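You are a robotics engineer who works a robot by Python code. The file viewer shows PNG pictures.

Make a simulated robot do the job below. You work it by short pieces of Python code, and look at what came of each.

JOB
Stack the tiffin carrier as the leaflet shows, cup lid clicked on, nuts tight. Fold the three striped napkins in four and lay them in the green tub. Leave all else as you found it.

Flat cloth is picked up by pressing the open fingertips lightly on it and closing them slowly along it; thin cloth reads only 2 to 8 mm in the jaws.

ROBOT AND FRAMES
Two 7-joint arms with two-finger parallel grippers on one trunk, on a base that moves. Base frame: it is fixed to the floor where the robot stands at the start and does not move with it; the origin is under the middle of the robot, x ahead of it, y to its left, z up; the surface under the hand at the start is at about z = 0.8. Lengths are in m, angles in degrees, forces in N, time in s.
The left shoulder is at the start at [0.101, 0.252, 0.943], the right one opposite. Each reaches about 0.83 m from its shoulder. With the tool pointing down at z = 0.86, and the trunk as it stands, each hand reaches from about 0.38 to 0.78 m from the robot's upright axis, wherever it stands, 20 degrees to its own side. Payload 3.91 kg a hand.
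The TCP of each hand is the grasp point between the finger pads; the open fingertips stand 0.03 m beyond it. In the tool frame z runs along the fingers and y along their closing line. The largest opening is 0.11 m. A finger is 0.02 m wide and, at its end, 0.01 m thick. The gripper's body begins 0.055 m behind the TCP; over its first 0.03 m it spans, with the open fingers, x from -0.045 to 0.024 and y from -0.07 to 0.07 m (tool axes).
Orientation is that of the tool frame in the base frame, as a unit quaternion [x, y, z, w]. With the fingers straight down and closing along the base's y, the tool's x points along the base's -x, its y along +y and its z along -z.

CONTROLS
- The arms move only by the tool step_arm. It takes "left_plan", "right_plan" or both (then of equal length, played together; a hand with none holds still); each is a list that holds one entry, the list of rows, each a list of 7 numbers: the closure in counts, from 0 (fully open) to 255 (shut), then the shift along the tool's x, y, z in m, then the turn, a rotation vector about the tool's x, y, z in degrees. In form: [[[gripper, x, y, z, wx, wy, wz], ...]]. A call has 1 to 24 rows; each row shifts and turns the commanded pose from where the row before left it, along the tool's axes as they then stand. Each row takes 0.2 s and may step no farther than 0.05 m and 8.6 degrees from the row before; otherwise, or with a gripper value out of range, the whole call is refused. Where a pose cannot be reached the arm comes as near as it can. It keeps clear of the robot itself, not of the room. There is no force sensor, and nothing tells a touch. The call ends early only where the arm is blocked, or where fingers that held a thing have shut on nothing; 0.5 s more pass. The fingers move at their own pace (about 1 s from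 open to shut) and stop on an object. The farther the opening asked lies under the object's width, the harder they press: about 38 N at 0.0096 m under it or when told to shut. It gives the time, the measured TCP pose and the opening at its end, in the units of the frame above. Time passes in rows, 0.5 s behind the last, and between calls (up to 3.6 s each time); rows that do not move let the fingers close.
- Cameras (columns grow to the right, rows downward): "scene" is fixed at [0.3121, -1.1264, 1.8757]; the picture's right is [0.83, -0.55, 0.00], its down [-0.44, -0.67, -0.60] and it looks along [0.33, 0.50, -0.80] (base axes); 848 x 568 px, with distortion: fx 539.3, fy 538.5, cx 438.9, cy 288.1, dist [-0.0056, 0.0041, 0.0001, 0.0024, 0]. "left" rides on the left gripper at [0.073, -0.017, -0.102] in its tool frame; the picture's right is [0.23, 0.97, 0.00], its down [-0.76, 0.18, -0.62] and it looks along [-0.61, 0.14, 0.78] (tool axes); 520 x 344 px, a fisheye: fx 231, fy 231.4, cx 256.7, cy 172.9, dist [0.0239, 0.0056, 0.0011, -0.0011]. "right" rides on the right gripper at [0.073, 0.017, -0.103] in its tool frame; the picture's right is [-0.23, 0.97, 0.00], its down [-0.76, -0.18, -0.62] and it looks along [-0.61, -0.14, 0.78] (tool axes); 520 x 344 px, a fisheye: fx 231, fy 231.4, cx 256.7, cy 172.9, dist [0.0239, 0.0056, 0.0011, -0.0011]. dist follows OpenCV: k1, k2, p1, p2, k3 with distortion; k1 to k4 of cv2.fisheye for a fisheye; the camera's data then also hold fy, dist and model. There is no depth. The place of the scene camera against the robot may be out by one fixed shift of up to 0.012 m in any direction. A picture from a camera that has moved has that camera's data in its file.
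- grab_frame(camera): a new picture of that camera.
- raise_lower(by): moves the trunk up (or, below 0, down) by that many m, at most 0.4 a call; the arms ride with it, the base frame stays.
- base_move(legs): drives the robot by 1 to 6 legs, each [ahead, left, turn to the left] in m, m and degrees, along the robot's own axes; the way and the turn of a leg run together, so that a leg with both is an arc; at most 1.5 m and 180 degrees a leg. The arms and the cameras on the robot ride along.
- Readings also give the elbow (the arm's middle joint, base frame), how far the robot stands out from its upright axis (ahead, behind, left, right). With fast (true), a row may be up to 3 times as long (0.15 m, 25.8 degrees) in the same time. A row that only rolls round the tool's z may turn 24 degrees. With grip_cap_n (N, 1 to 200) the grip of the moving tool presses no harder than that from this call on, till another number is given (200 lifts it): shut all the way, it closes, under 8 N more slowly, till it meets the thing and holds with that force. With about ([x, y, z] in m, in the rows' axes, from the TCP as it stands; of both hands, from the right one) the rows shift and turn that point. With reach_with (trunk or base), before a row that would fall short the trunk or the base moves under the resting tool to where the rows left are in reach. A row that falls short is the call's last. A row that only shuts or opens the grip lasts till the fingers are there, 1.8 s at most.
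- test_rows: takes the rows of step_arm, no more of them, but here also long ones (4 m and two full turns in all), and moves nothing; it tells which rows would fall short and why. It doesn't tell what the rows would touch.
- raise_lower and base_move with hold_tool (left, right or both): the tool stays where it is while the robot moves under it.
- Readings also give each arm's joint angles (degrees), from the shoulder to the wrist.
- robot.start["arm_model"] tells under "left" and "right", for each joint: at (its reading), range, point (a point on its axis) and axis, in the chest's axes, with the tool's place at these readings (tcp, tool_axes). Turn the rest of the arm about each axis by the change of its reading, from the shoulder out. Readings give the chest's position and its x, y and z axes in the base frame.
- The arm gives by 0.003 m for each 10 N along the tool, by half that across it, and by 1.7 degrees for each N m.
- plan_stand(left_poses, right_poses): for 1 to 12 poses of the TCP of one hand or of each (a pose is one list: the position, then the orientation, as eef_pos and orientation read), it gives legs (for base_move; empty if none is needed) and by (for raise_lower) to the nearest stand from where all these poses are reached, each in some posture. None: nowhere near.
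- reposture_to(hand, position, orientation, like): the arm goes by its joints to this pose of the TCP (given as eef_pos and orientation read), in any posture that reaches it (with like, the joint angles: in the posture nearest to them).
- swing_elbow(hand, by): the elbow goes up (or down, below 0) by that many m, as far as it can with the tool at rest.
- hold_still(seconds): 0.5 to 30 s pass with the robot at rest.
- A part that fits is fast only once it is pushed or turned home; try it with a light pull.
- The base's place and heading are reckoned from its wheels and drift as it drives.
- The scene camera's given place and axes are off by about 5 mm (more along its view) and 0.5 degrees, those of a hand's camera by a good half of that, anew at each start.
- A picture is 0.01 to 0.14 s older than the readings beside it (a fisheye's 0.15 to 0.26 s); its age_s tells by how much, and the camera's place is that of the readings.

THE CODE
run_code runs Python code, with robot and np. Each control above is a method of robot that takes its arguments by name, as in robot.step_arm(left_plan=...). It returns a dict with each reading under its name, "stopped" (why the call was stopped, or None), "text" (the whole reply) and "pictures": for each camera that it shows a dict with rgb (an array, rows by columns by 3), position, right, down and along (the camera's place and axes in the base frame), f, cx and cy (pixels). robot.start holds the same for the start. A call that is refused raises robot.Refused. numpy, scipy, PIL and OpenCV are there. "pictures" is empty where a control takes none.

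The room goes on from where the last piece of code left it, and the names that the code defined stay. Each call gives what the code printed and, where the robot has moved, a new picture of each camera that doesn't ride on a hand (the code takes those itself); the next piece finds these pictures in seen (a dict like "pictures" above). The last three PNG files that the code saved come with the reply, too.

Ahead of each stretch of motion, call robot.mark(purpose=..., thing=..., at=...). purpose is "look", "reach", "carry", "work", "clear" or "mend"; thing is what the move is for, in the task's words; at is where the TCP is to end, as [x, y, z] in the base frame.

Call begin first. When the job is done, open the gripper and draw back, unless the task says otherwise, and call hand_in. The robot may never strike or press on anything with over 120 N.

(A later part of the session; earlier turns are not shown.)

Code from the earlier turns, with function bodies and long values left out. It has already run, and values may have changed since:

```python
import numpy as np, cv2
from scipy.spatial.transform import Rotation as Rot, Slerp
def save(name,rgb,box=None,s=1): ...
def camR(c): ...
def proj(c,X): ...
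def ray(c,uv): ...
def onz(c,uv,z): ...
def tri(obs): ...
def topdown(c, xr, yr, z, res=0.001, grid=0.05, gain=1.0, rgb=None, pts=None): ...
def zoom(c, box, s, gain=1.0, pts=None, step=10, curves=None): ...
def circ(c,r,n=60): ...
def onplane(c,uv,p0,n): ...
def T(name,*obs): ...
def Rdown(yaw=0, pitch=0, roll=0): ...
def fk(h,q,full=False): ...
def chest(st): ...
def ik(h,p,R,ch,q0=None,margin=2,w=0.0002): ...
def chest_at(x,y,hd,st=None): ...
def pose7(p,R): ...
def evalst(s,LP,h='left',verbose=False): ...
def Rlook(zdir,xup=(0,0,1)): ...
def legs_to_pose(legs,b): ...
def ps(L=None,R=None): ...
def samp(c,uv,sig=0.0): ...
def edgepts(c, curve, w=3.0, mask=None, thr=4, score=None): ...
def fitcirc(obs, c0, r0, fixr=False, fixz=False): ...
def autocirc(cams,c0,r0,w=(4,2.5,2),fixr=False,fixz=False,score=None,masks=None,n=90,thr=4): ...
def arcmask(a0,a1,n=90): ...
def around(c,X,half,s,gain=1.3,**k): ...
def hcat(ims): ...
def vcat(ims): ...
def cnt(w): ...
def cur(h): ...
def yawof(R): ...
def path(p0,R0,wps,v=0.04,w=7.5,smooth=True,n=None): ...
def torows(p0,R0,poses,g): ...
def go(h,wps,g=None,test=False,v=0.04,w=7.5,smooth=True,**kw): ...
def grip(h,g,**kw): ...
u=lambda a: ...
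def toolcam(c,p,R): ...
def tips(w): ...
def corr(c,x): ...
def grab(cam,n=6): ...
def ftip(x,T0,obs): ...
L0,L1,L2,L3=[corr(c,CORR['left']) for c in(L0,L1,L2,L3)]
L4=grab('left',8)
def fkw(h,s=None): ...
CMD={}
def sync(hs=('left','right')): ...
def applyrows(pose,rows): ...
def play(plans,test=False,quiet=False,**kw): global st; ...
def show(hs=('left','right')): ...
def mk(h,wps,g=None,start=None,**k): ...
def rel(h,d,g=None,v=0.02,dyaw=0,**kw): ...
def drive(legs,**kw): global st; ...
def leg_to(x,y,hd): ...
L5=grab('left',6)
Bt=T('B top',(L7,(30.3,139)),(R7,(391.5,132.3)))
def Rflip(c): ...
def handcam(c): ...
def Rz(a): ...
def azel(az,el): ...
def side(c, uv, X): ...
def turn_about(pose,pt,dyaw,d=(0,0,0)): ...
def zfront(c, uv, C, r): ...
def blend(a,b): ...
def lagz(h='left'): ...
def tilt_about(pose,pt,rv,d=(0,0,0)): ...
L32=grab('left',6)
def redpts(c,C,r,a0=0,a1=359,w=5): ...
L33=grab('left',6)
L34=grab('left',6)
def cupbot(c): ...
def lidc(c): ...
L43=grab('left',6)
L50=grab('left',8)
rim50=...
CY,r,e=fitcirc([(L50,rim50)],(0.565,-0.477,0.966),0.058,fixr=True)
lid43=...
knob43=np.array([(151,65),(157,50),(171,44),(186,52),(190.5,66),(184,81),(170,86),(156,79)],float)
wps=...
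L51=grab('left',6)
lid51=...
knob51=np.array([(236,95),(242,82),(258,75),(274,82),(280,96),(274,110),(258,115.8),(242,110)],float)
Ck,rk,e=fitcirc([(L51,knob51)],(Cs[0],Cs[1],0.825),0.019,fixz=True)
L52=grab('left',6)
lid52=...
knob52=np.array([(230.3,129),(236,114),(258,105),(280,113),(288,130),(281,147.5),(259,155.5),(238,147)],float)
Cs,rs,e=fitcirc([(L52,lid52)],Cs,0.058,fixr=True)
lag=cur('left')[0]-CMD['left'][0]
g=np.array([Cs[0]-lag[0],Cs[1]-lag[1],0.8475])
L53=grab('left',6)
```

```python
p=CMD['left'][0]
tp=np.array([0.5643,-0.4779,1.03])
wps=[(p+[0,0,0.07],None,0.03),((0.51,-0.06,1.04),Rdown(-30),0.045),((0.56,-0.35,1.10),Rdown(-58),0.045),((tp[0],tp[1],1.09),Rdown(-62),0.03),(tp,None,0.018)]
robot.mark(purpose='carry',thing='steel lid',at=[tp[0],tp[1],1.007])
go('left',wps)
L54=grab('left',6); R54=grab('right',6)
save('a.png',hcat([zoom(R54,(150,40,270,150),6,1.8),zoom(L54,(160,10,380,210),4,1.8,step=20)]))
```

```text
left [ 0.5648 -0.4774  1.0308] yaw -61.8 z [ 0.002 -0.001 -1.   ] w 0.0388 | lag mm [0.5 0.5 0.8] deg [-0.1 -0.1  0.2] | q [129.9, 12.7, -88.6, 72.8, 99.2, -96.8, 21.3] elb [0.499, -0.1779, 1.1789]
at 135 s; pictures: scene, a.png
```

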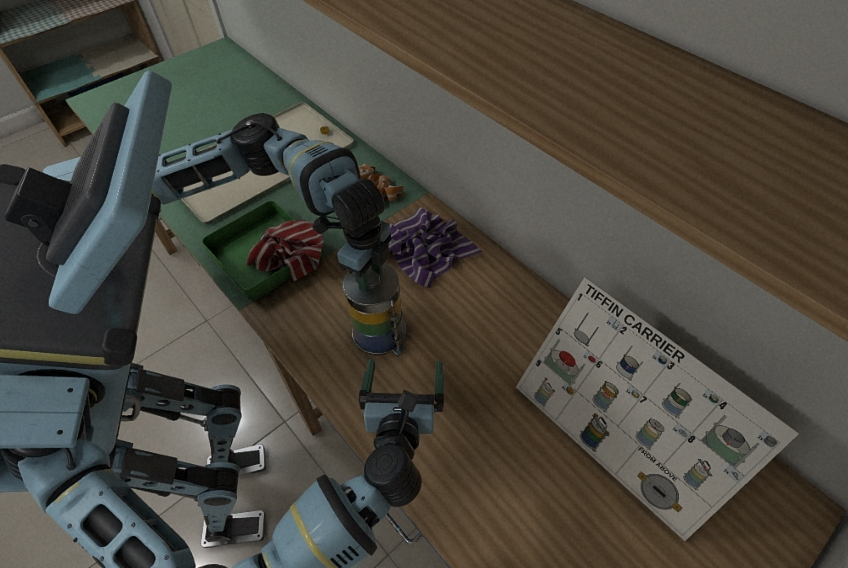

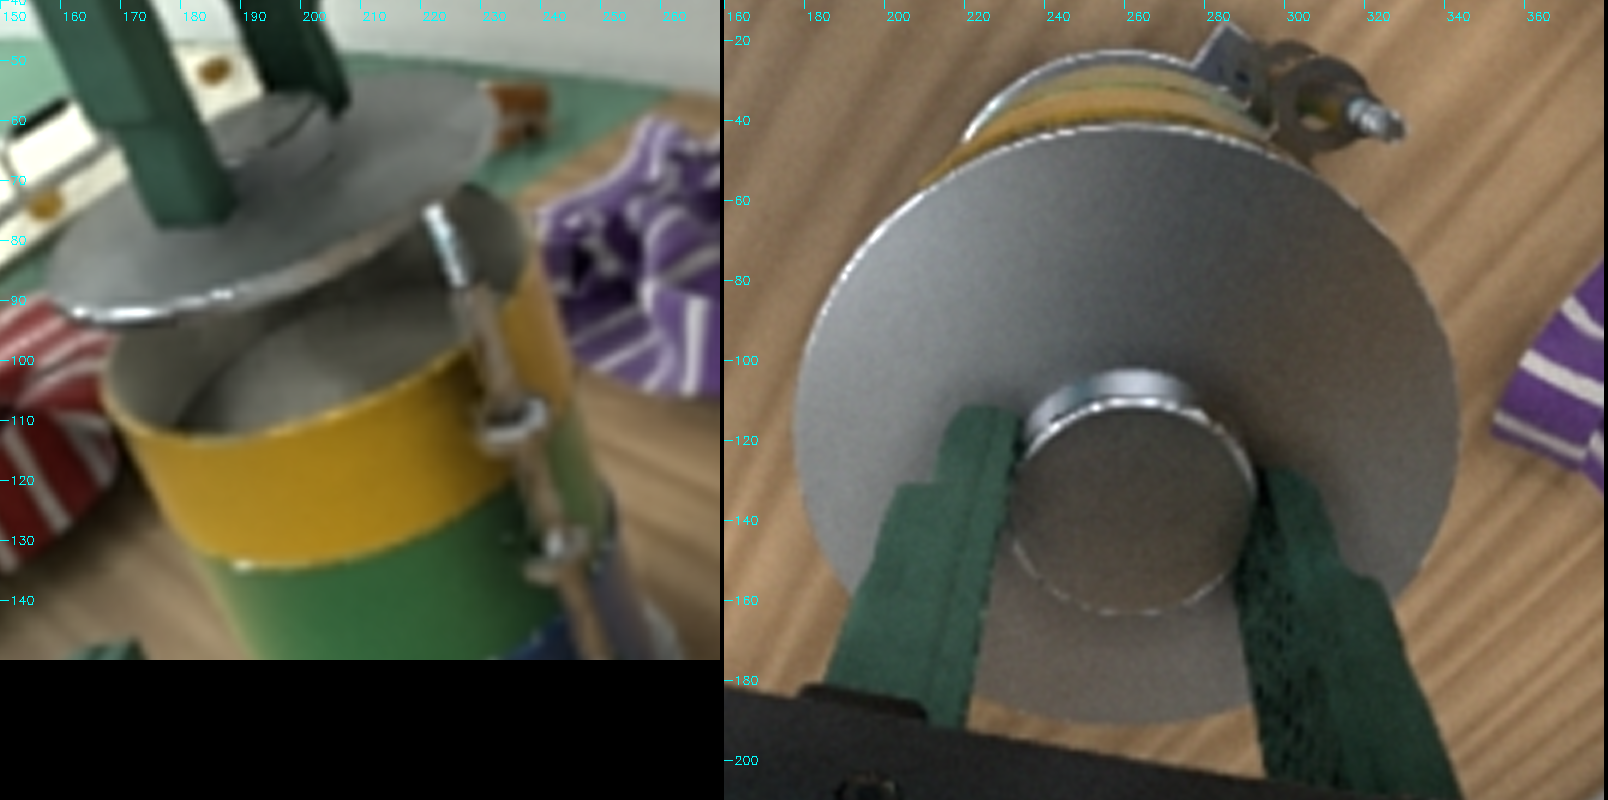

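```python
lid54=np.array([(177.6,115),(182,85),(200,62),(230,45.5),(260,40.5),(295,47),(320,62),(338,86),(344,115),(339,148),(285,188.5),(258,191),(228,187)],float)
Cs,rs,e=fitcirc([(L54,lid54)],(0.565,-0.477,0.99),0.058,fixr=True); print('lid',Cs,rs,e)
X0=np.array([0.5643,-0.4772,0.97])
def extremes(c,C,r,n=180,w=3):
    pts=edgepts(c,circ(C,r,n),w); return pts
yl=np.array([(166.7,100),(169,106),(175,110.5),(185,113.2),(200,111.7),(215,106)],float)
for nm,uv in [('yel L',(166.7,101)),('yel R',(240,84)),('lid L',(156.6,87.5)),('lid R',(232.7,60))]: print(nm,side(R54,uv,X0))
rA=onz(L54,(317,37.3),0.985); print('rodA sh',rA, onz(L54,(327,42.3),1.004))
save('a.png',hcat([zoom(R54,(150,40,270,150),7,1.8,curves=[circ(Cs,0.058),circ(X0*[1,1,0]+[0,0,0.967],0.058)]),zoom(L54,(200,10,340,100),5,1.8,curves=[circ(X0*[1,1,0]+[0,0,0.967],0.058,120),circ(X0*[1,1,0]+[0,0,0.927],0.058,120)])]))
```

```text
lid [ 0.56362511 -0.4770401   0.99645204] 0.058 0.41500845055661495
yel L (-53.3, 0.9741)
yel R (57.2, 0.951)
lid L (-56.7, 1.0004)
lid R (57.5, 0.9923)
rodA sh [ 0.55007008 -0.4088498   0.985     ] [ 0.55137845 -0.40859058  1.004     ]
at 135 s; pictures: a.png
```

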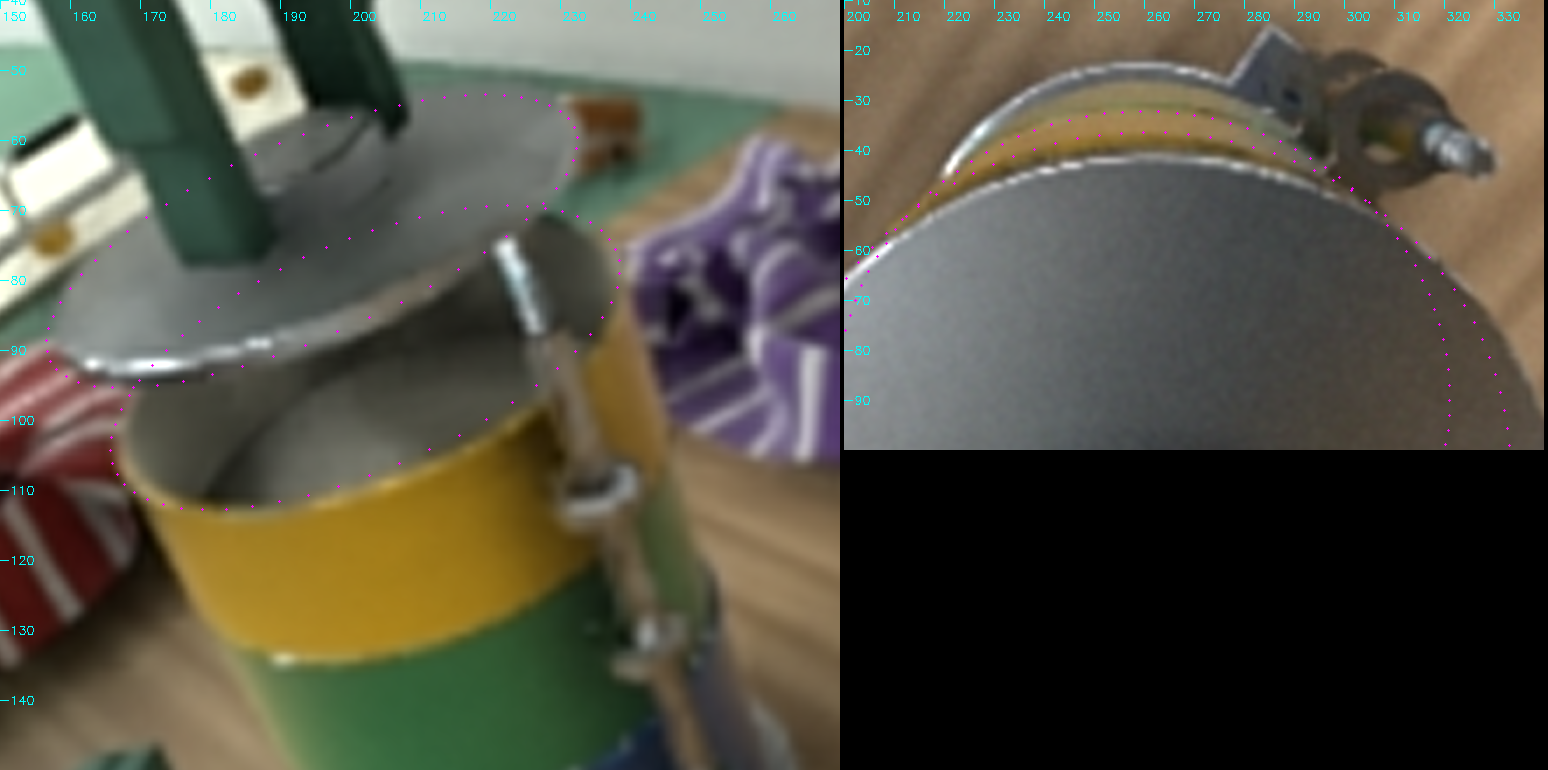

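```python
p=CMD['left'][0]+[0.0012,-0.0008,0]
go('left',[((p[0],p[1],1.015),None,0.008),((p[0],p[1],1.004),None,0.004)])
for i in range(3):
    if lagz()>0.0018: break
    rel('left',(0,0,-0.003),v=0.004,smooth=False)
L55=grab('left',6); R55=grab('right',6)
save('a.png',hcat([zoom(R55,(150,40,270,150),6,1.8),zoom(L55,(160,10,380,210),4,1.8,step=20)]))
```

```text
left [ 0.5655 -0.4784  1.0054] yaw -62.0 z [ 0.002  0.003 -1.   ] w 0.0384 | lag mm [-0.   0.3  1.4] deg [ 0.2 -0.1 -0. ] | q [127.8, 12.9, -90.4, 73.7, 98.0, -94.3, 21.6] elb [0.5011, -0.1781, 1.1691]
left [ 0.5653 -0.4783  1.0052] yaw -61.8 z [ 0.005  0.001 -1.   ] w 0.0384 | lag mm [-0.2  0.4  4.2] deg [ 0.1 -0.3  0.2] | q [127.8, 13.0, -90.4, 73.8, 97.9, -94.2, 21.7] elb [0.5011, -0.1781, 1.1691]
at 137 s; pictures: scene, a.png
```

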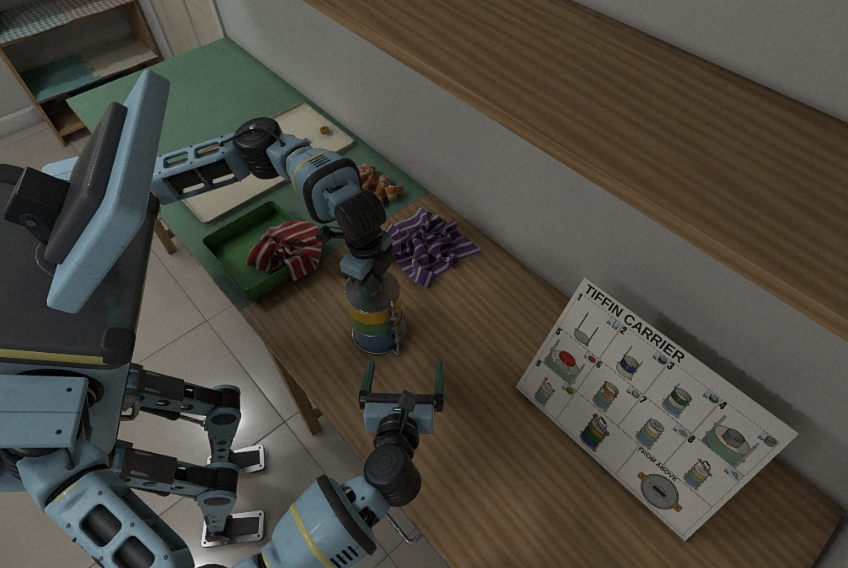

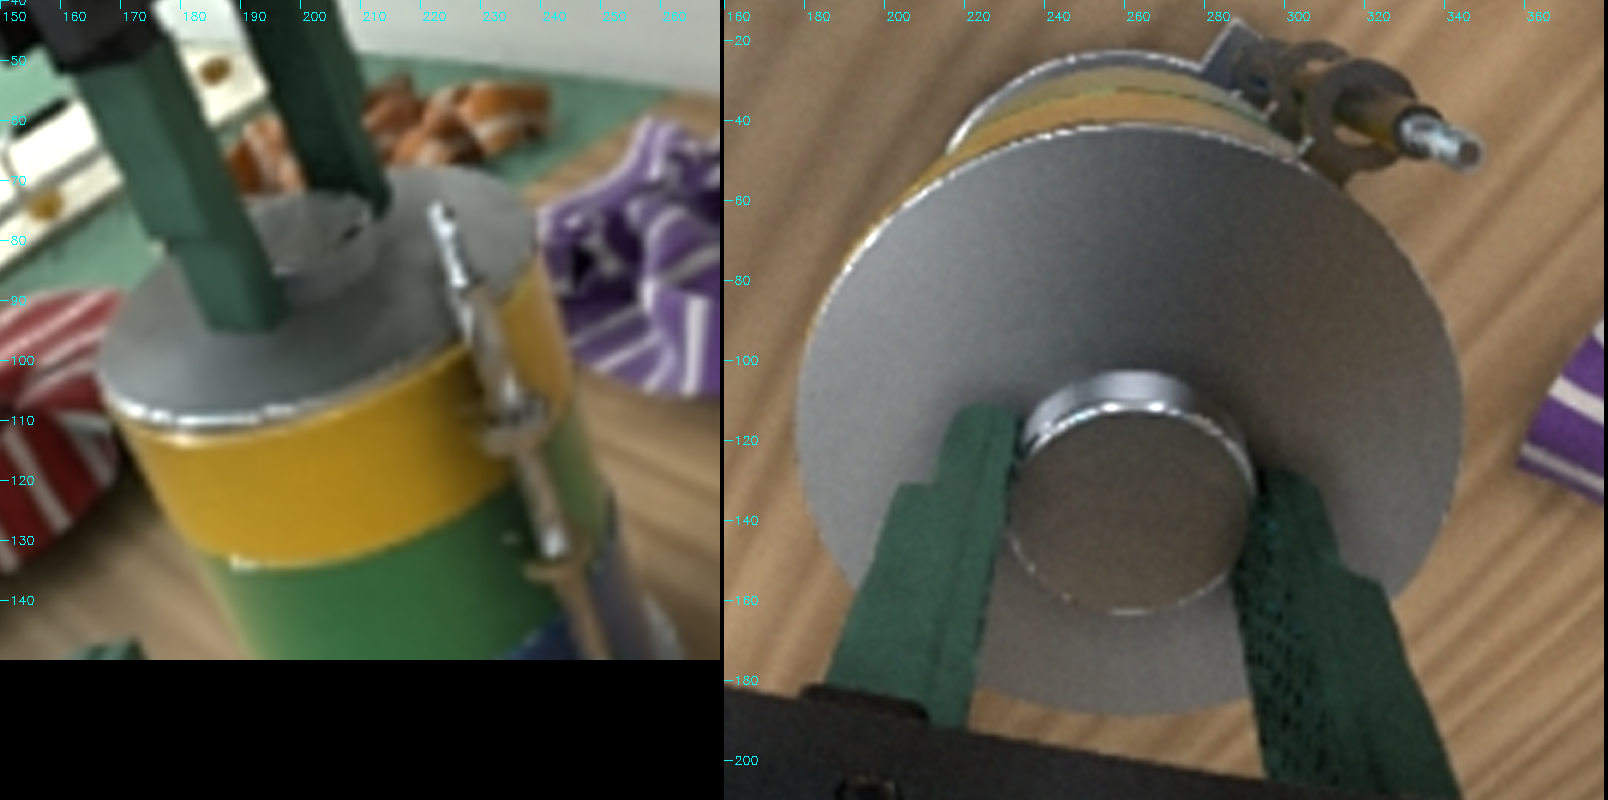

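```python
Hf=T('bar hole far',(L32,(317.6,123)),(L33,(335,67.2)),(L34,(347.3,76)))
print(onz(L32,(317.6,123),0.809),onz(L34,(347.3,76),0.809))
Hn=np.array([0.5795,0.2325,0.8079]); Hf=onz(L34,(347.3,76),0.809)
BC=(Hn+Hf)/2; BY=np.degrees(np.arctan2(*(Hf-Hn)[1::-1])); print(BC,BY,np.linalg.norm(Hf-Hn))
p=CMD['left'][0]
robot.mark(purpose='clear',thing='steel lid',at=[p[0],p[1],1.07])
play({'left':[[cnt(0.052),0,0,-0.003,0,0,0],[cnt(0.052),0,0,0,0,0,0]]},quiet=True)
g=np.array([BC[0],BC[1],0.915])
wps=[((p[0],p[1],1.075),None),((0.575,-0.36,1.085),Rdown(-55)),((0.63,0.02,1.02),Rdown(-12),0.048),(g+[0,-0.02,0.04],Rdown(8.7),0.045),(g,None,0.025)]
robot.mark(purpose='reach',thing='handle bar',at=g.tolist())
go('left',wps,cnt(0.046))
L56=grab('left',6); R56=grab('right',8); S56=grab('scene',8)
save('a.png',hcat([zoom(R56,(150,40,270,150),6,1.8),zoom(L56,(180,0,340,200),4.5,1.5,step=20,pts=[Hn,Hf])]))
```

```text
bar hole far [0.7159 0.2538 0.8114] [array([ 0.2, -0.7]), array([0.7, 0.6]), array([0.1, 0.2])]
[0.71763335 0.25481625 0.809     ] [0.71689828 0.25401542 0.809     ]
[0.64819914 0.24325771 0.80845   ] 8.899765582927397 0.13907699174544486
left [0.6497 0.2444 0.9151] yaw 8.7 z [-0.002 -0.002 -1.   ] w 0.0464 | lag mm [1.5 1.1 0.1] deg [-0.1  0.1  0. ] | q [116.9, 88.4, -90.3, 62.6, 91.0, -88.3, 5.4] elb [0.3449, 0.197, 1.1139]
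at 143 s; pictures: scene, a.png
```

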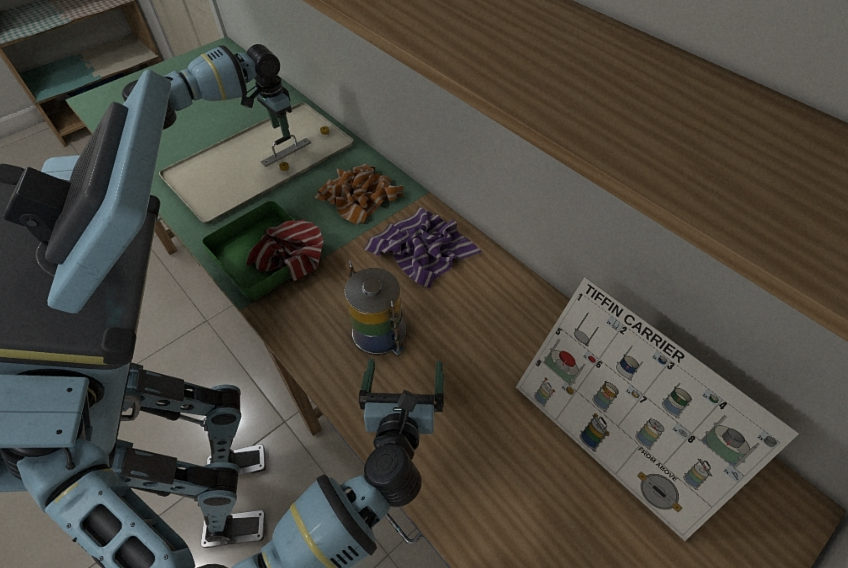

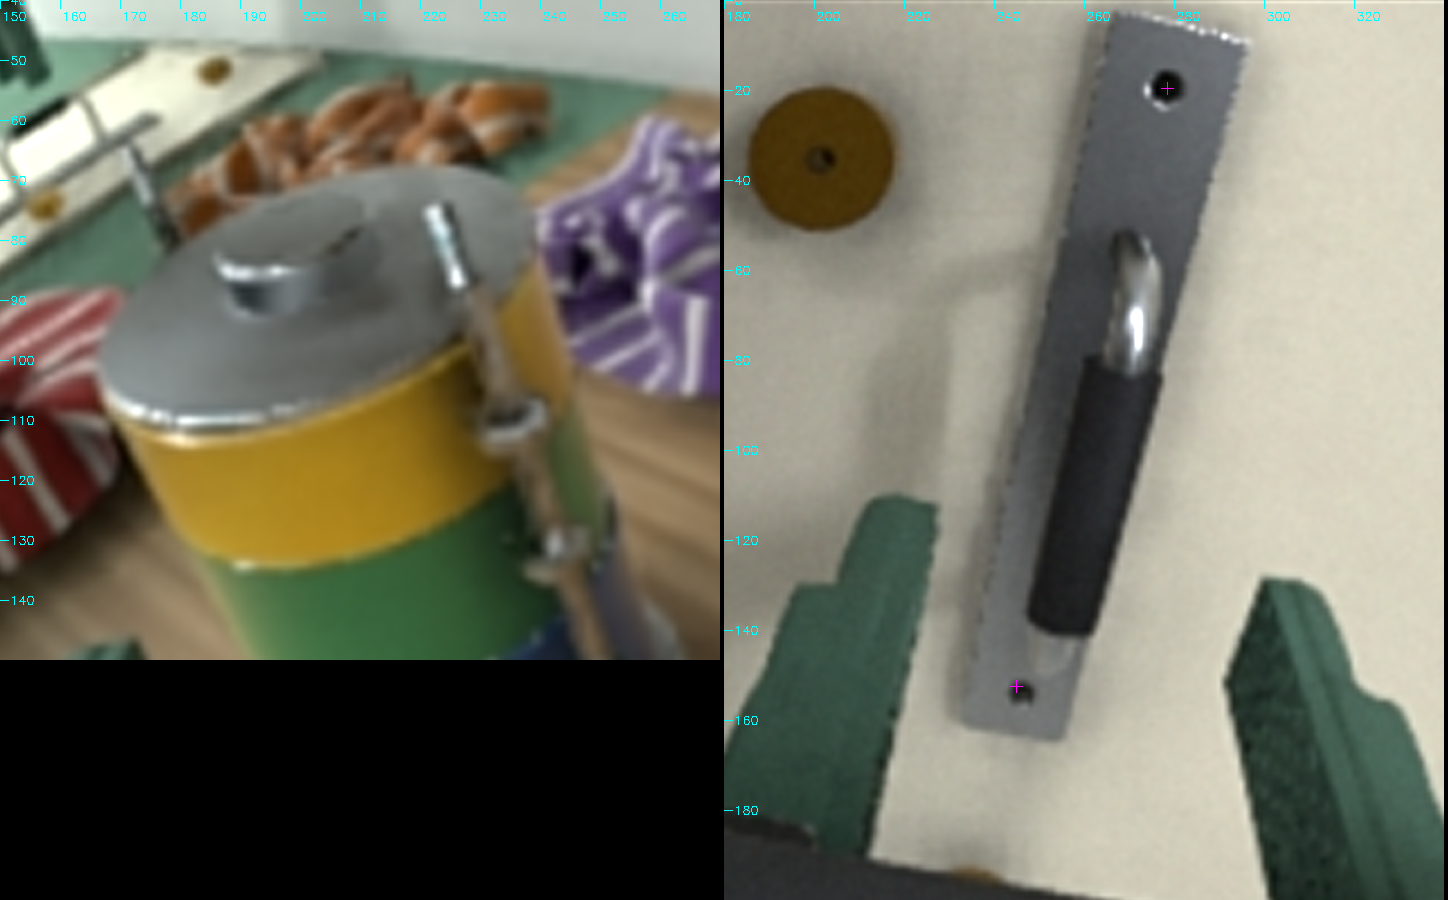

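```python
for z in (0.809,0.811,0.813):
    a=onz(L56,(277.8,19.8),z); b=onz(L56,(246,153.8),z); print(z,((a+b)/2).round(4),np.linalg.norm(a-b).round(4),np.degrees(np.arctan2(*(b-a)[1::-1])).round(2))
a=onz(L56,(277.8,19.8),0.811); b=onz(L56,(246,153.8),0.811); BC=(a+b)/2; BY=np.degrees(np.arctan2(*(b-a)[1::-1]))
lag=cur('left')[0]-CMD['left'][0]
g=np.array([BC[0]-lag[0],BC[1]-lag[1],0.8385])
robot.mark(purpose='reach',thing='handle bar',at=g.tolist())
go('left',[(g+[0,0,0.045],Rdown(BY)),(g+[0,0,0.008],None,0.018),(g,None,0.006)],cnt(0.042),v=0.03)
L57=grab('left',6)
save('a.png',zoom(L57,(180,0,350,210),4.5,1.5,step=20,pts=[a,b]))
```

```text
0.809 [0.6491 0.2438 0.809 ] 0.1403 9.74
0.811 [0.6485 0.2436 0.811 ] 0.139 9.74
0.813 [0.6478 0.2433 0.813 ] 0.1376 9.74
left [0.6485 0.2434 0.8389] yaw 9.8 z [-0.004 -0.004 -1.   ] w 0.0426 | lag mm [1.5 1.  0.4] deg [-0.2  0.2  0. ] | q [106.9, 86.4, -94.9, 60.4, 97.9, -75.5, 5.4] elb [0.354, 0.192, 1.103]
at 145 s; pictures: scene, a.png
```

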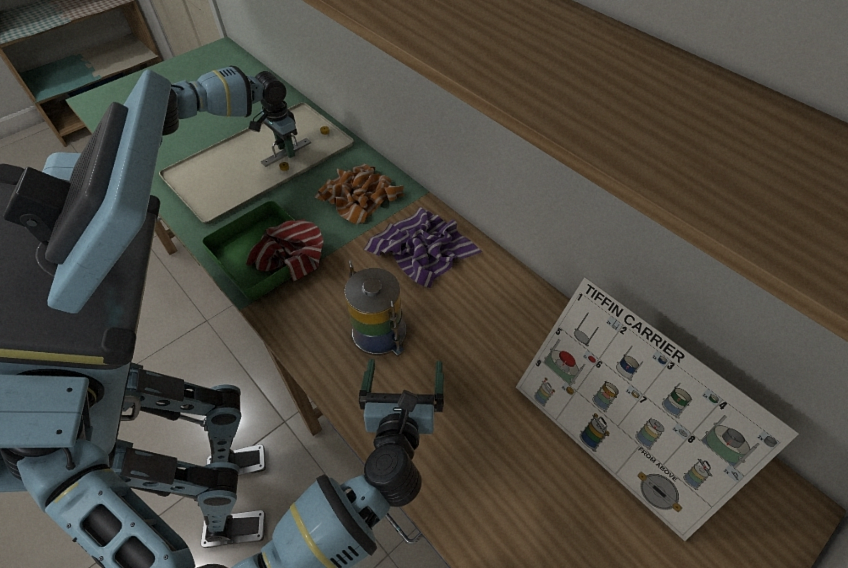

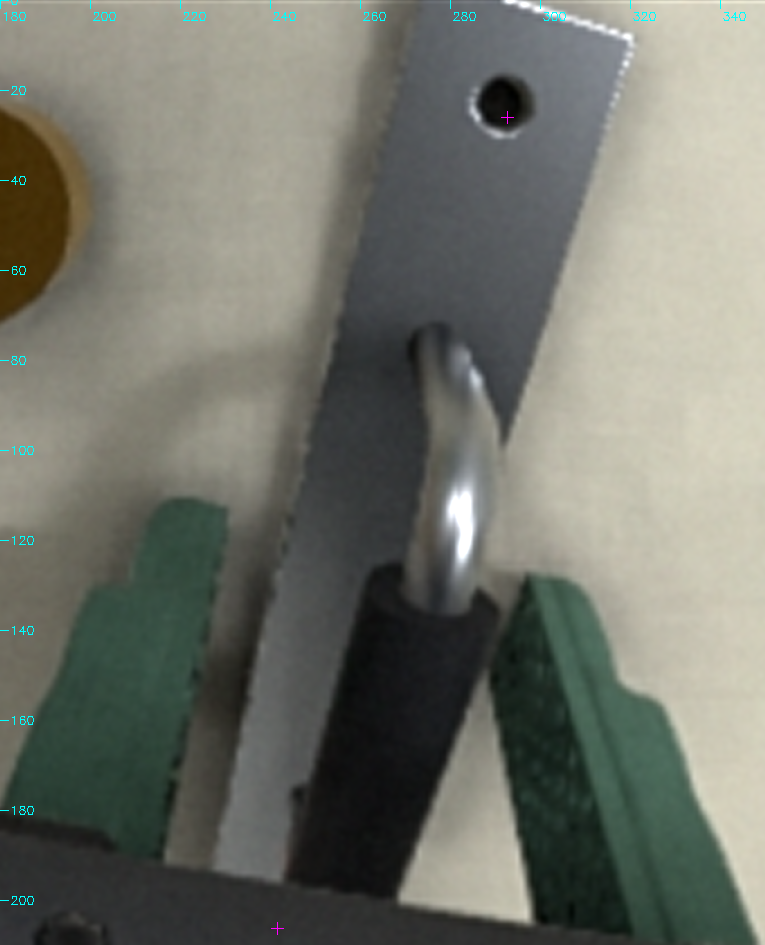

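```python
rel('left',(-0.0008,-0.0003,-0.003),v=0.004,smooth=False)
if lagz()<0.0008: rel('left',(0,0,-0.0015),v=0.004,smooth=False)
z0=cur('left')[0][2]
play({'left':[[cnt(0.012),0,0,-max(lagz()-0.0003,0),0,0,0],[cnt(0.012),0,0,0,0,0,0]]})
L58=grab('left',6)
save('a.png',zoom(L58,(180,0,350,210),4.5,1.5,step=20))
```

```text
left [0.6482 0.2426 0.8371] yaw 9.8 z [-0.001 -0.006 -1.   ] w 0.0426 | lag mm [2.  0.5 1.6] deg [-0.4  0.1  0. ] | q [106.6, 86.5, -94.9, 60.7, 98.1, -75.0, 5.5] elb [0.3529, 0.192, 1.103]
left [0.6476 0.2426 0.8375] yaw 10.0 z [ 0.006  0.001 -1.   ] w 0.0251 | lag mm [1.4 0.5 0.7] deg [ 0.  -0.3  0.2] | q [106.7, 86.9, -94.9, 61.6, 97.5, -74.7, 6.1] elb [0.3511, 0.1931, 1.103]
at 146 s; pictures: scene, a.png
```

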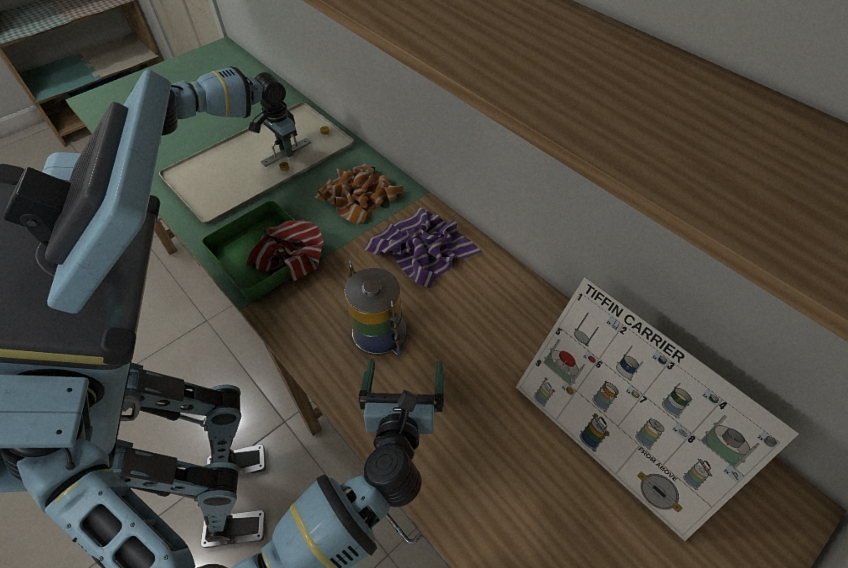

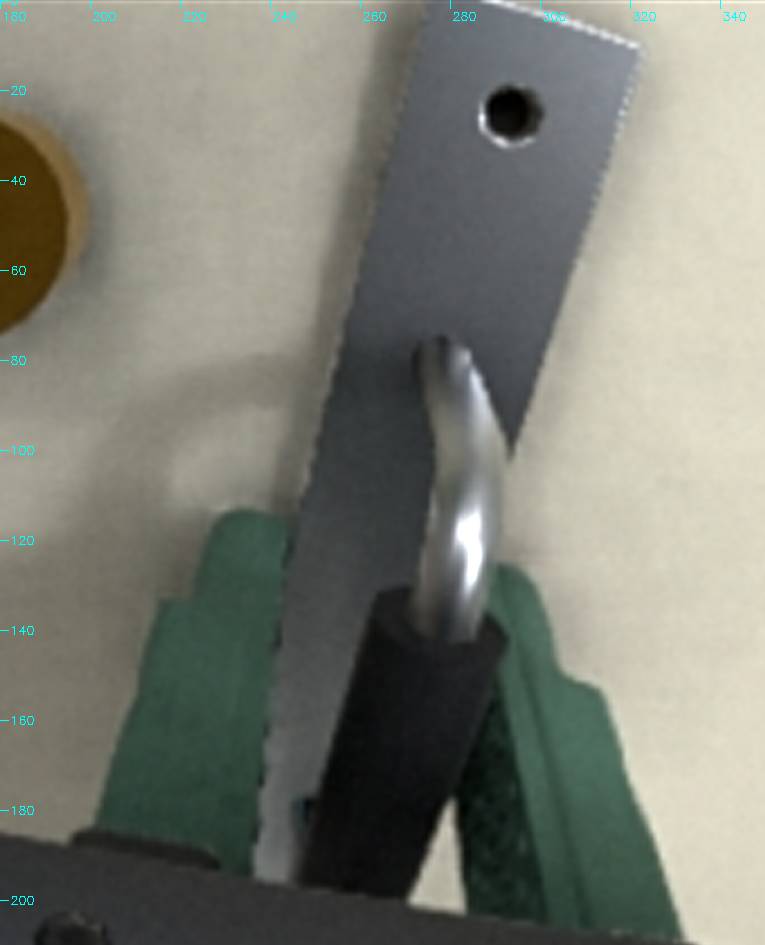

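```python
h58=handcam(L58); Hh=onz(h58,(293.5,25.7),-0.026); print('hole in hand',Hh)
RA=np.array([0.5508,-0.4075,0]); yaw=-81.0
tp=RA-Rz(yaw).apply(Hh*[1,1,0])+[0,-0.0007,1.048]; print(tp)
p=CMD['left'][0]
wps=[(p+[0,0,0.08],None,0.03),((0.62,0.0,1.04),Rdown(-20),0.045),((0.57,-0.36,1.10),Rdown(-72),0.045),((tp[0],tp[1],1.085),Rdown(yaw),0.03),(tp,None,0.015)]
robot.mark(purpose='carry',thing='handle bar',at=[tp[0],tp[1],1.015])
go('left',wps)
L59=grab('left',8); R59=grab('right',8)
save('a.png',hcat([zoom(R59,(140,10,260,110),7,1.8),zoom(L59,(255,0,335,70),9,1.8)]))
```

```text
hole in hand [-0.06985747  0.00076395 -0.026     ]
[ 0.56097357 -0.47731692  1.048     ]
left [ 0.5614 -0.4764  1.0483] yaw -81.1 z [ 0.001  0.002 -1.   ] w 0.0251 | lag mm [0.4 0.9 0.3] deg [ 0.1 -0.1 -0.1] | q [131.0, 12.5, -87.8, 72.3, 100.2, -98.4, 2.3] elb [0.4969, -0.1789, 1.1888]
at 152 s; pictures: scene, a.png
```

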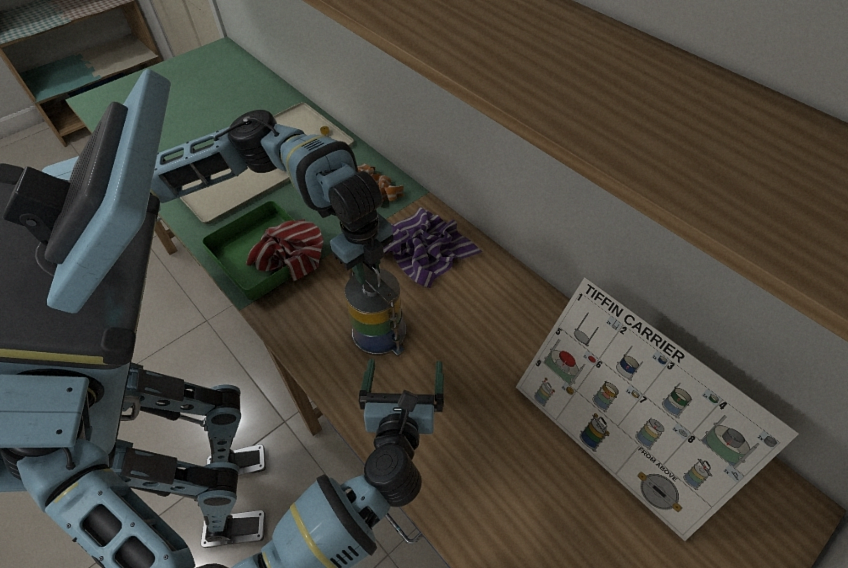

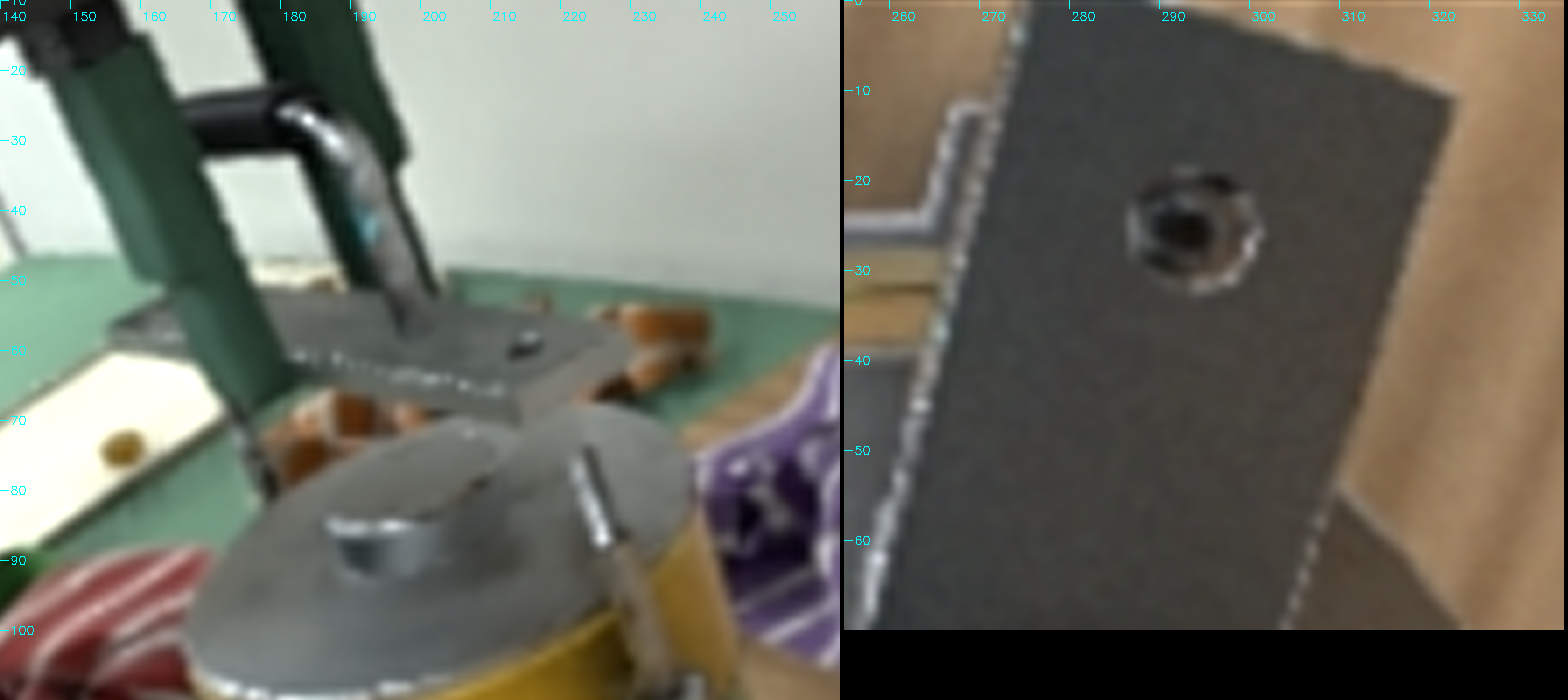

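```python
print(side(R59,(215,59),Bt),side(R59,(223.3,73.7),Bt),onz(L59,(292.3,25.5),1.004),onz(L59,(293.8,25.8),1.0223))
tg=turn_about(CMD['left'],(0.551,-0.4075,1.0),0.7,(0.0022,0.0003,-0.008))
go('left',[tg],v=0.005)
L60=grab('left',8); R60=grab('right',8)
save('a.png',hcat([zoom(R60,(190,40,250,100),12,1.8),zoom(L60,(275,8,312,45),19,2.5)]))
```

```text
(0.3, 1.0248) (3.7, 1.0038) [ 0.55256648 -0.40677577  1.004     ] [ 0.55065688 -0.40692698  1.0223    ]
left [ 0.5642 -0.4763  1.0407] yaw -80.6 z [ 0.001  0.004 -1.   ] w 0.0251 | lag mm [0.2 0.6 0.7] deg [ 0.2 -0.1 -0.3] | q [130.3, 12.6, -88.1, 72.2, 99.6, -97.9, 2.5] elb [0.4981, -0.1788, 1.1852]
at 153 s; pictures: scene, a.png
```

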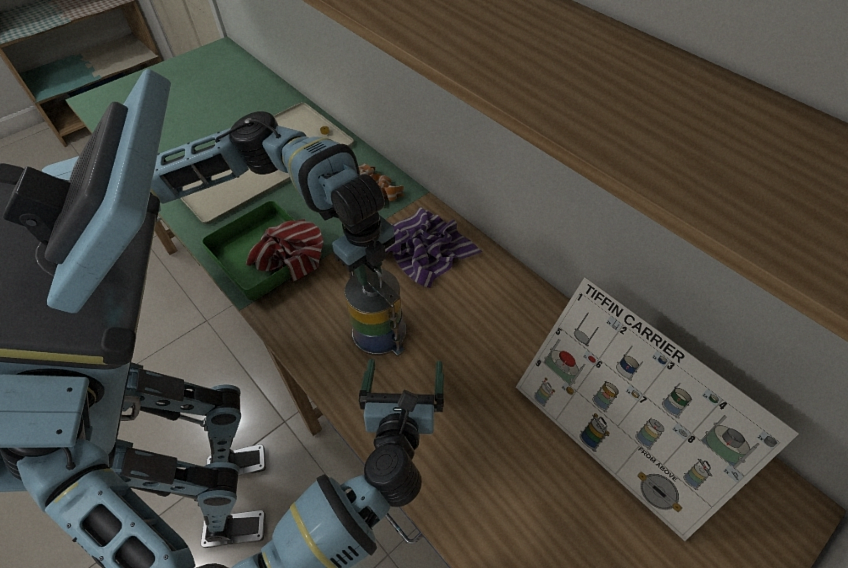

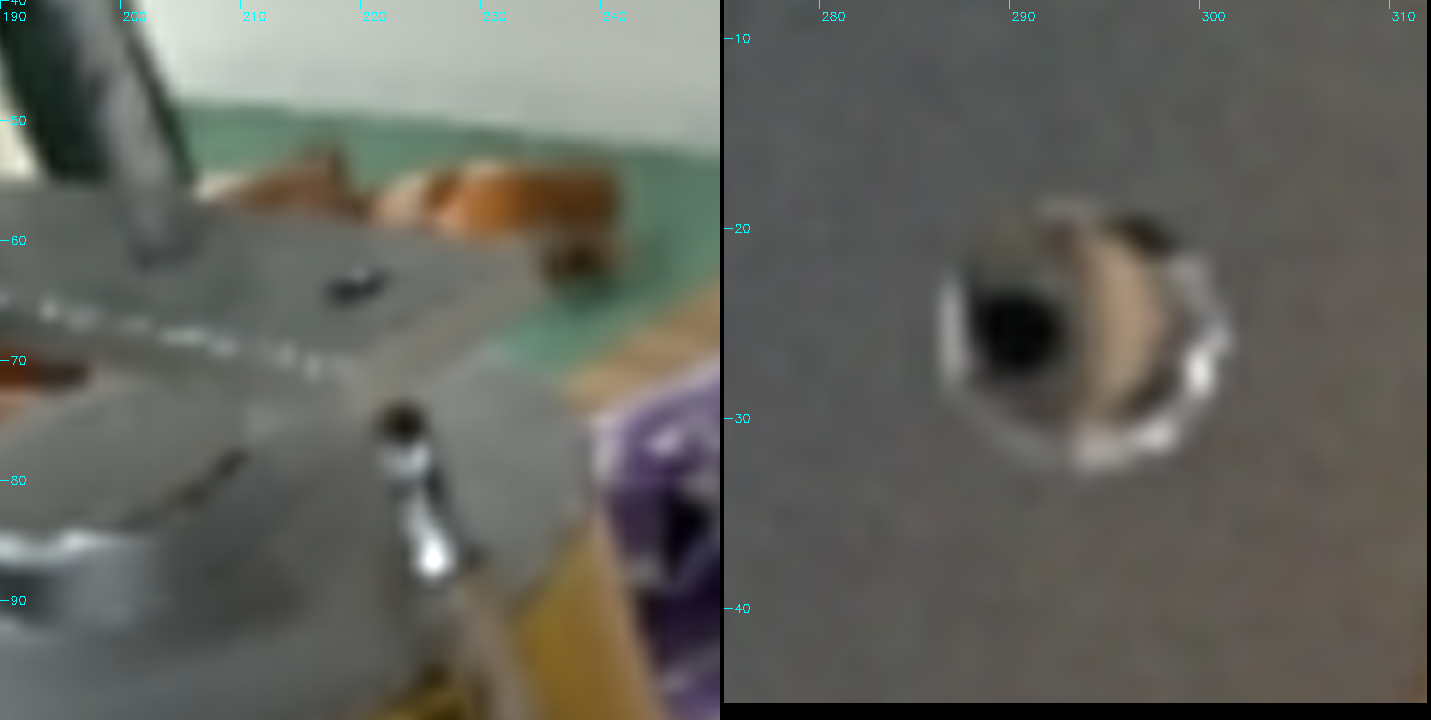

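```python
rel('left',(0,-0.0002,-0.011),v=0.004)
if lagz()<0.0014:
    rel('left',(0,0,-0.016),v=0.006)
L61=grab('left',8); R61=grab('right',8)
save('a.png',hcat([zoom(R61,(140,30,260,120),7,1.8),zoom(L61,(265,0,335,60),10,2.2)]))
```

```text
left [ 0.5644 -0.476   1.0296] yaw -80.6 z [-0.     0.003 -1.   ] w 0.0251 | lag mm [0.4 1.1 0.6] deg [ 0.2  0.  -0.3] | q [129.2, 12.8, -88.4, 73.0, 98.8, -97.0, 2.7] elb [0.499, -0.1779, 1.178]
left [ 0.5646 -0.4765  1.0168] yaw -80.6 z [ 0.004  0.005 -1.   ] w 0.0251 | lag mm [0.6 0.6 3.8] deg [ 0.3 -0.2 -0.3] | q [127.9, 13.0, -88.7, 73.6, 97.7, -96.1, 3.0] elb [0.501, -0.1771, 1.171]
at 155 s; pictures: scene, a.png
```

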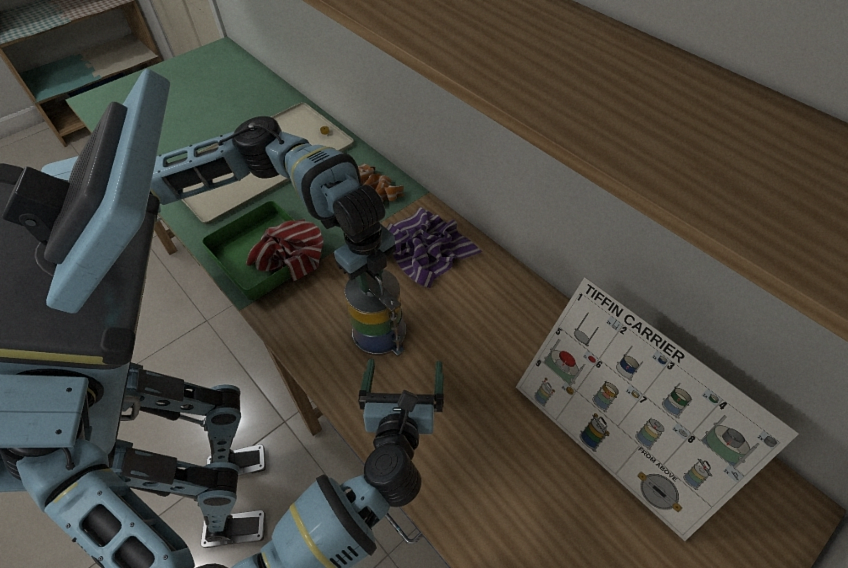

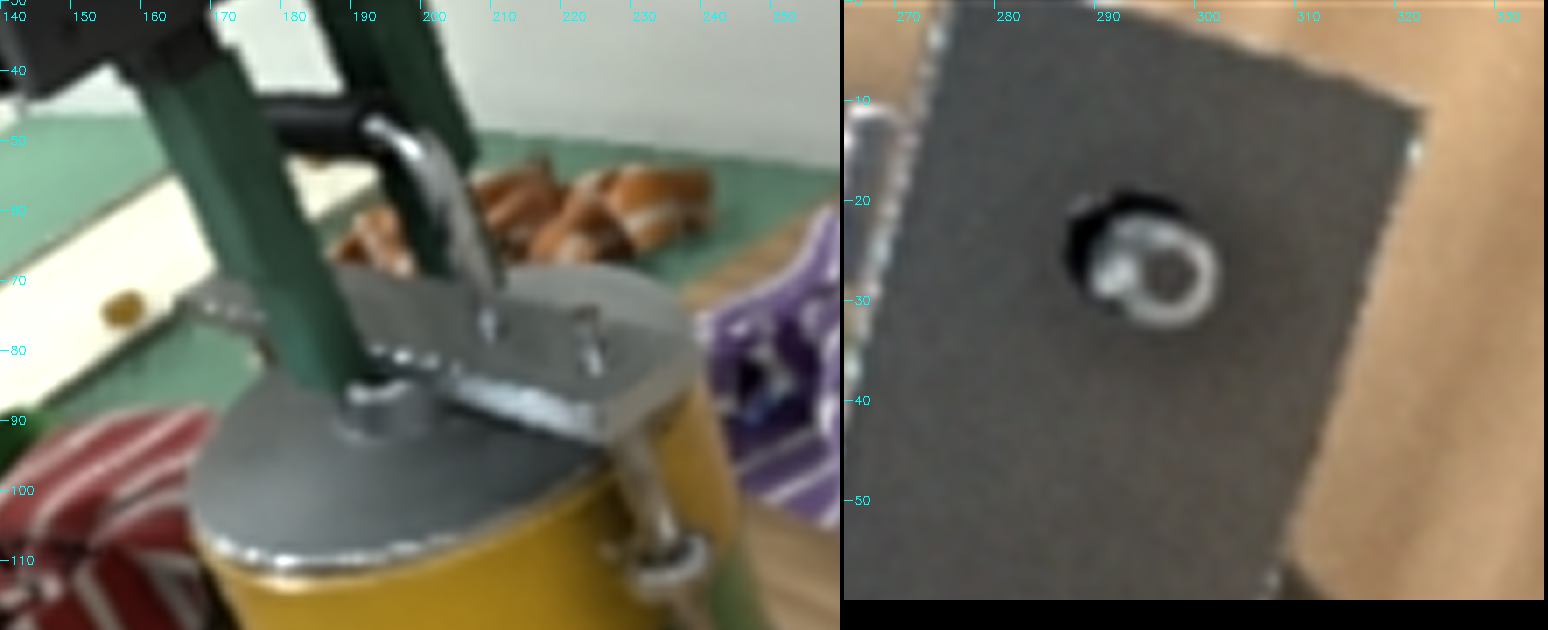

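```python
h3=toolcam(L3,np.array([0.7283,0.2827,0.9655]),Rot.from_quat([0,1,0,0])) if False else None
h4=handcam(L5) ; hq=dict(h4); hq['rgb']=L4['rgb']
for uv in [(237.3,113.3),(223,113),(219,121),(215.5,131.5),(207.5,132),(200,156),(190,182),(291,125.7),(303,129),(311,151),(320,155),(339,210)]:
    print(uv,onplane(hq,uv,(-0.0097,0,0),np.array([1.,0,0])).round(4))
h58=handcam(L58)
for uv in [(277,75),(279,100),(283,115),(280,138),(263,133),(293,140)]:
    print('handle',uv,onplane(h58,uv,(0,0.0,0),np.array([0,1.,0])).round(4))
print('leg base',onz(h58,(277.5,74.5),-0.026),onz(h58,(271.5,81),-0.026),onz(h58,(284,81),-0.026))
p0=cur('left')[0]; n_=u(9.4)
for uv in [(210.5,78.5),(209,68),(205.5,58),(200,50),(193,47),(185,43.5),(185,52)]:
    X=onplane(R61,uv,Bt+[0.003,0.002,0],n_); print('handle side',uv,round(float((X-Bt)@u(99.4)),4),X[2].round(4))
RA_tip=onz(L61,(296.8,27.3),1.004); print(RA_tip)
```

```text
(237.3, 113.3) [-0.0097 -0.0178 -0.0307]
(223, 113) [-0.0097 -0.0265 -0.0271]
(219, 121) [-0.0097 -0.0273 -0.0154]
(215.5, 131.5) [-0.0097 -0.0274 -0.0028]
(207.5, 132) [-0.0097 -0.0314 -0.0007]
(200, 156) [-0.0097 -0.0309  0.021 ]
(190, 182) [-0.0097 -0.0314  0.0386]
(291, 125.7) [-0.0097  0.0175 -0.0296]
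(303, 129) [-0.0097  0.0257 -0.029 ]
(311, 151) [-0.0097  0.026  -0.0029]
(320, 155) [-0.0097  0.0311 -0.0008]
(339, 210) [-0.0097  0.0307  0.0404]
handle (277, 75) [-0.0398  0.     -0.0297]
handle (279, 100) [-0.0349  0.     -0.0006]
handle (283, 115) [-0.0353  0.      0.0177]
handle (280, 138) [-0.0286  0.      0.0252]
handle (263, 133) [-0.0049  0.     -0.0208]
handle (293, 140) [-0.038   0.      0.0423]
leg base [-0.04098185 -0.00033359 -0.026     ] [-0.03640869 -0.00263592 -0.026     ] [-0.03817807  0.00427128 -0.026     ]
handle side (210.5, 78.5) 0.0319 0.9913
handle side (209, 68) 0.0257 1.008
handle side (205.5, 58) 0.025 1.0225
handle side (200, 50) 0.0307 1.0334
handle side (193, 47) 0.0447 1.0372
handle side (185, 43.5) 0.0618 1.042
handle side (185, 52) 0.0717 1.0287
[ 0.55280553 -0.40729232  1.004     ]
at 155 s; pictures: none, as the robot has not moved
```

```python
BARTCP=cur('left')
p=CMD['left'][0]
robot.mark(purpose='clear',thing='handle bar',at=[p[0],p[1],1.1])
play({'left':[[cnt(0.042),0,0,-0.003,0,0,0],[cnt(0.042),0,0,0,0,0,0]]},quiet=True)
N1=onz(L56,(201.5,35.3),0.82); print(N1)
g=np.array([N1[0],N1[1],0.905])
wps=[((p[0],p[1],1.10),None),((0.57,-0.36,1.105),Rdown(-70)),((0.605,0.0,1.01),Rdown(-35),0.048),(g+[0,-0.02,0.035],Rdown(-20),0.045),(g,None,0.025)]
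rowsL=mk('left',wps,cnt(0.046))
HAZ=72; Rh=Rlook(azel(HAZ,-4)); CR=np.array([0.5663,-0.4777,0.944])
ph=CR-0.105*azel(HAZ,-4)
rowsR=[[0,0,0,0,0,0,0]]*5+mk('right',[(ph-0.04*azel(HAZ,-4)+[0,0,0.012],Rh),(ph,None)],0,v=0.02,w=4)
print(len(rowsL),len(rowsR),ph)
if play({'left':rowsL,'right':rowsR},test=True):
    robot.mark(purpose='reach',thing='nut',at=g.tolist())
    play({'left':rowsL,'right':rowsR})
L62=grab('left',6); R62=grab('right',8)
save('a.png',zoom(R62,(100,0,420,250),4,1.6,step=20,curves=[circ(CR*[1,1,0]+[0,0,z],0.058) for z in(0.927,0.967)]))
save('b.png',zoom(L62,(200,40,330,160),6,1.5,pts=[N1]))
```

```text
[0.61375054 0.17771349 0.82      ]
21 15 [ 0.53393225 -0.57731768  0.95132443]
21 rows: every row is in reach
left [0.615  0.1785 0.9057] yaw -20.1 z [ 0.004  0.001 -1.   ] w 0.046 | lag mm [1.2 0.8 0.7] deg [ 0.1 -0.2 -0.1] | q [117.6, 95.4, -92.5, 85.3, 90.3, -86.3, -7.8] elb [0.308, 0.2151, 1.1138]
right [ 0.5336 -0.5767  0.952 ] yaw -106.4 z [ 0.307  0.949 -0.069] w 0.1098 | lag mm [-0.3  0.6  0.7] deg [-0.  -0.1  0.1] | q [83.3, 30.1, -55.4, 74.6, 139.8, -61.4, 97.6] elb [0.169, -0.792, 0.9561]
at 160 s; pictures: scene, a.png, b.png
```

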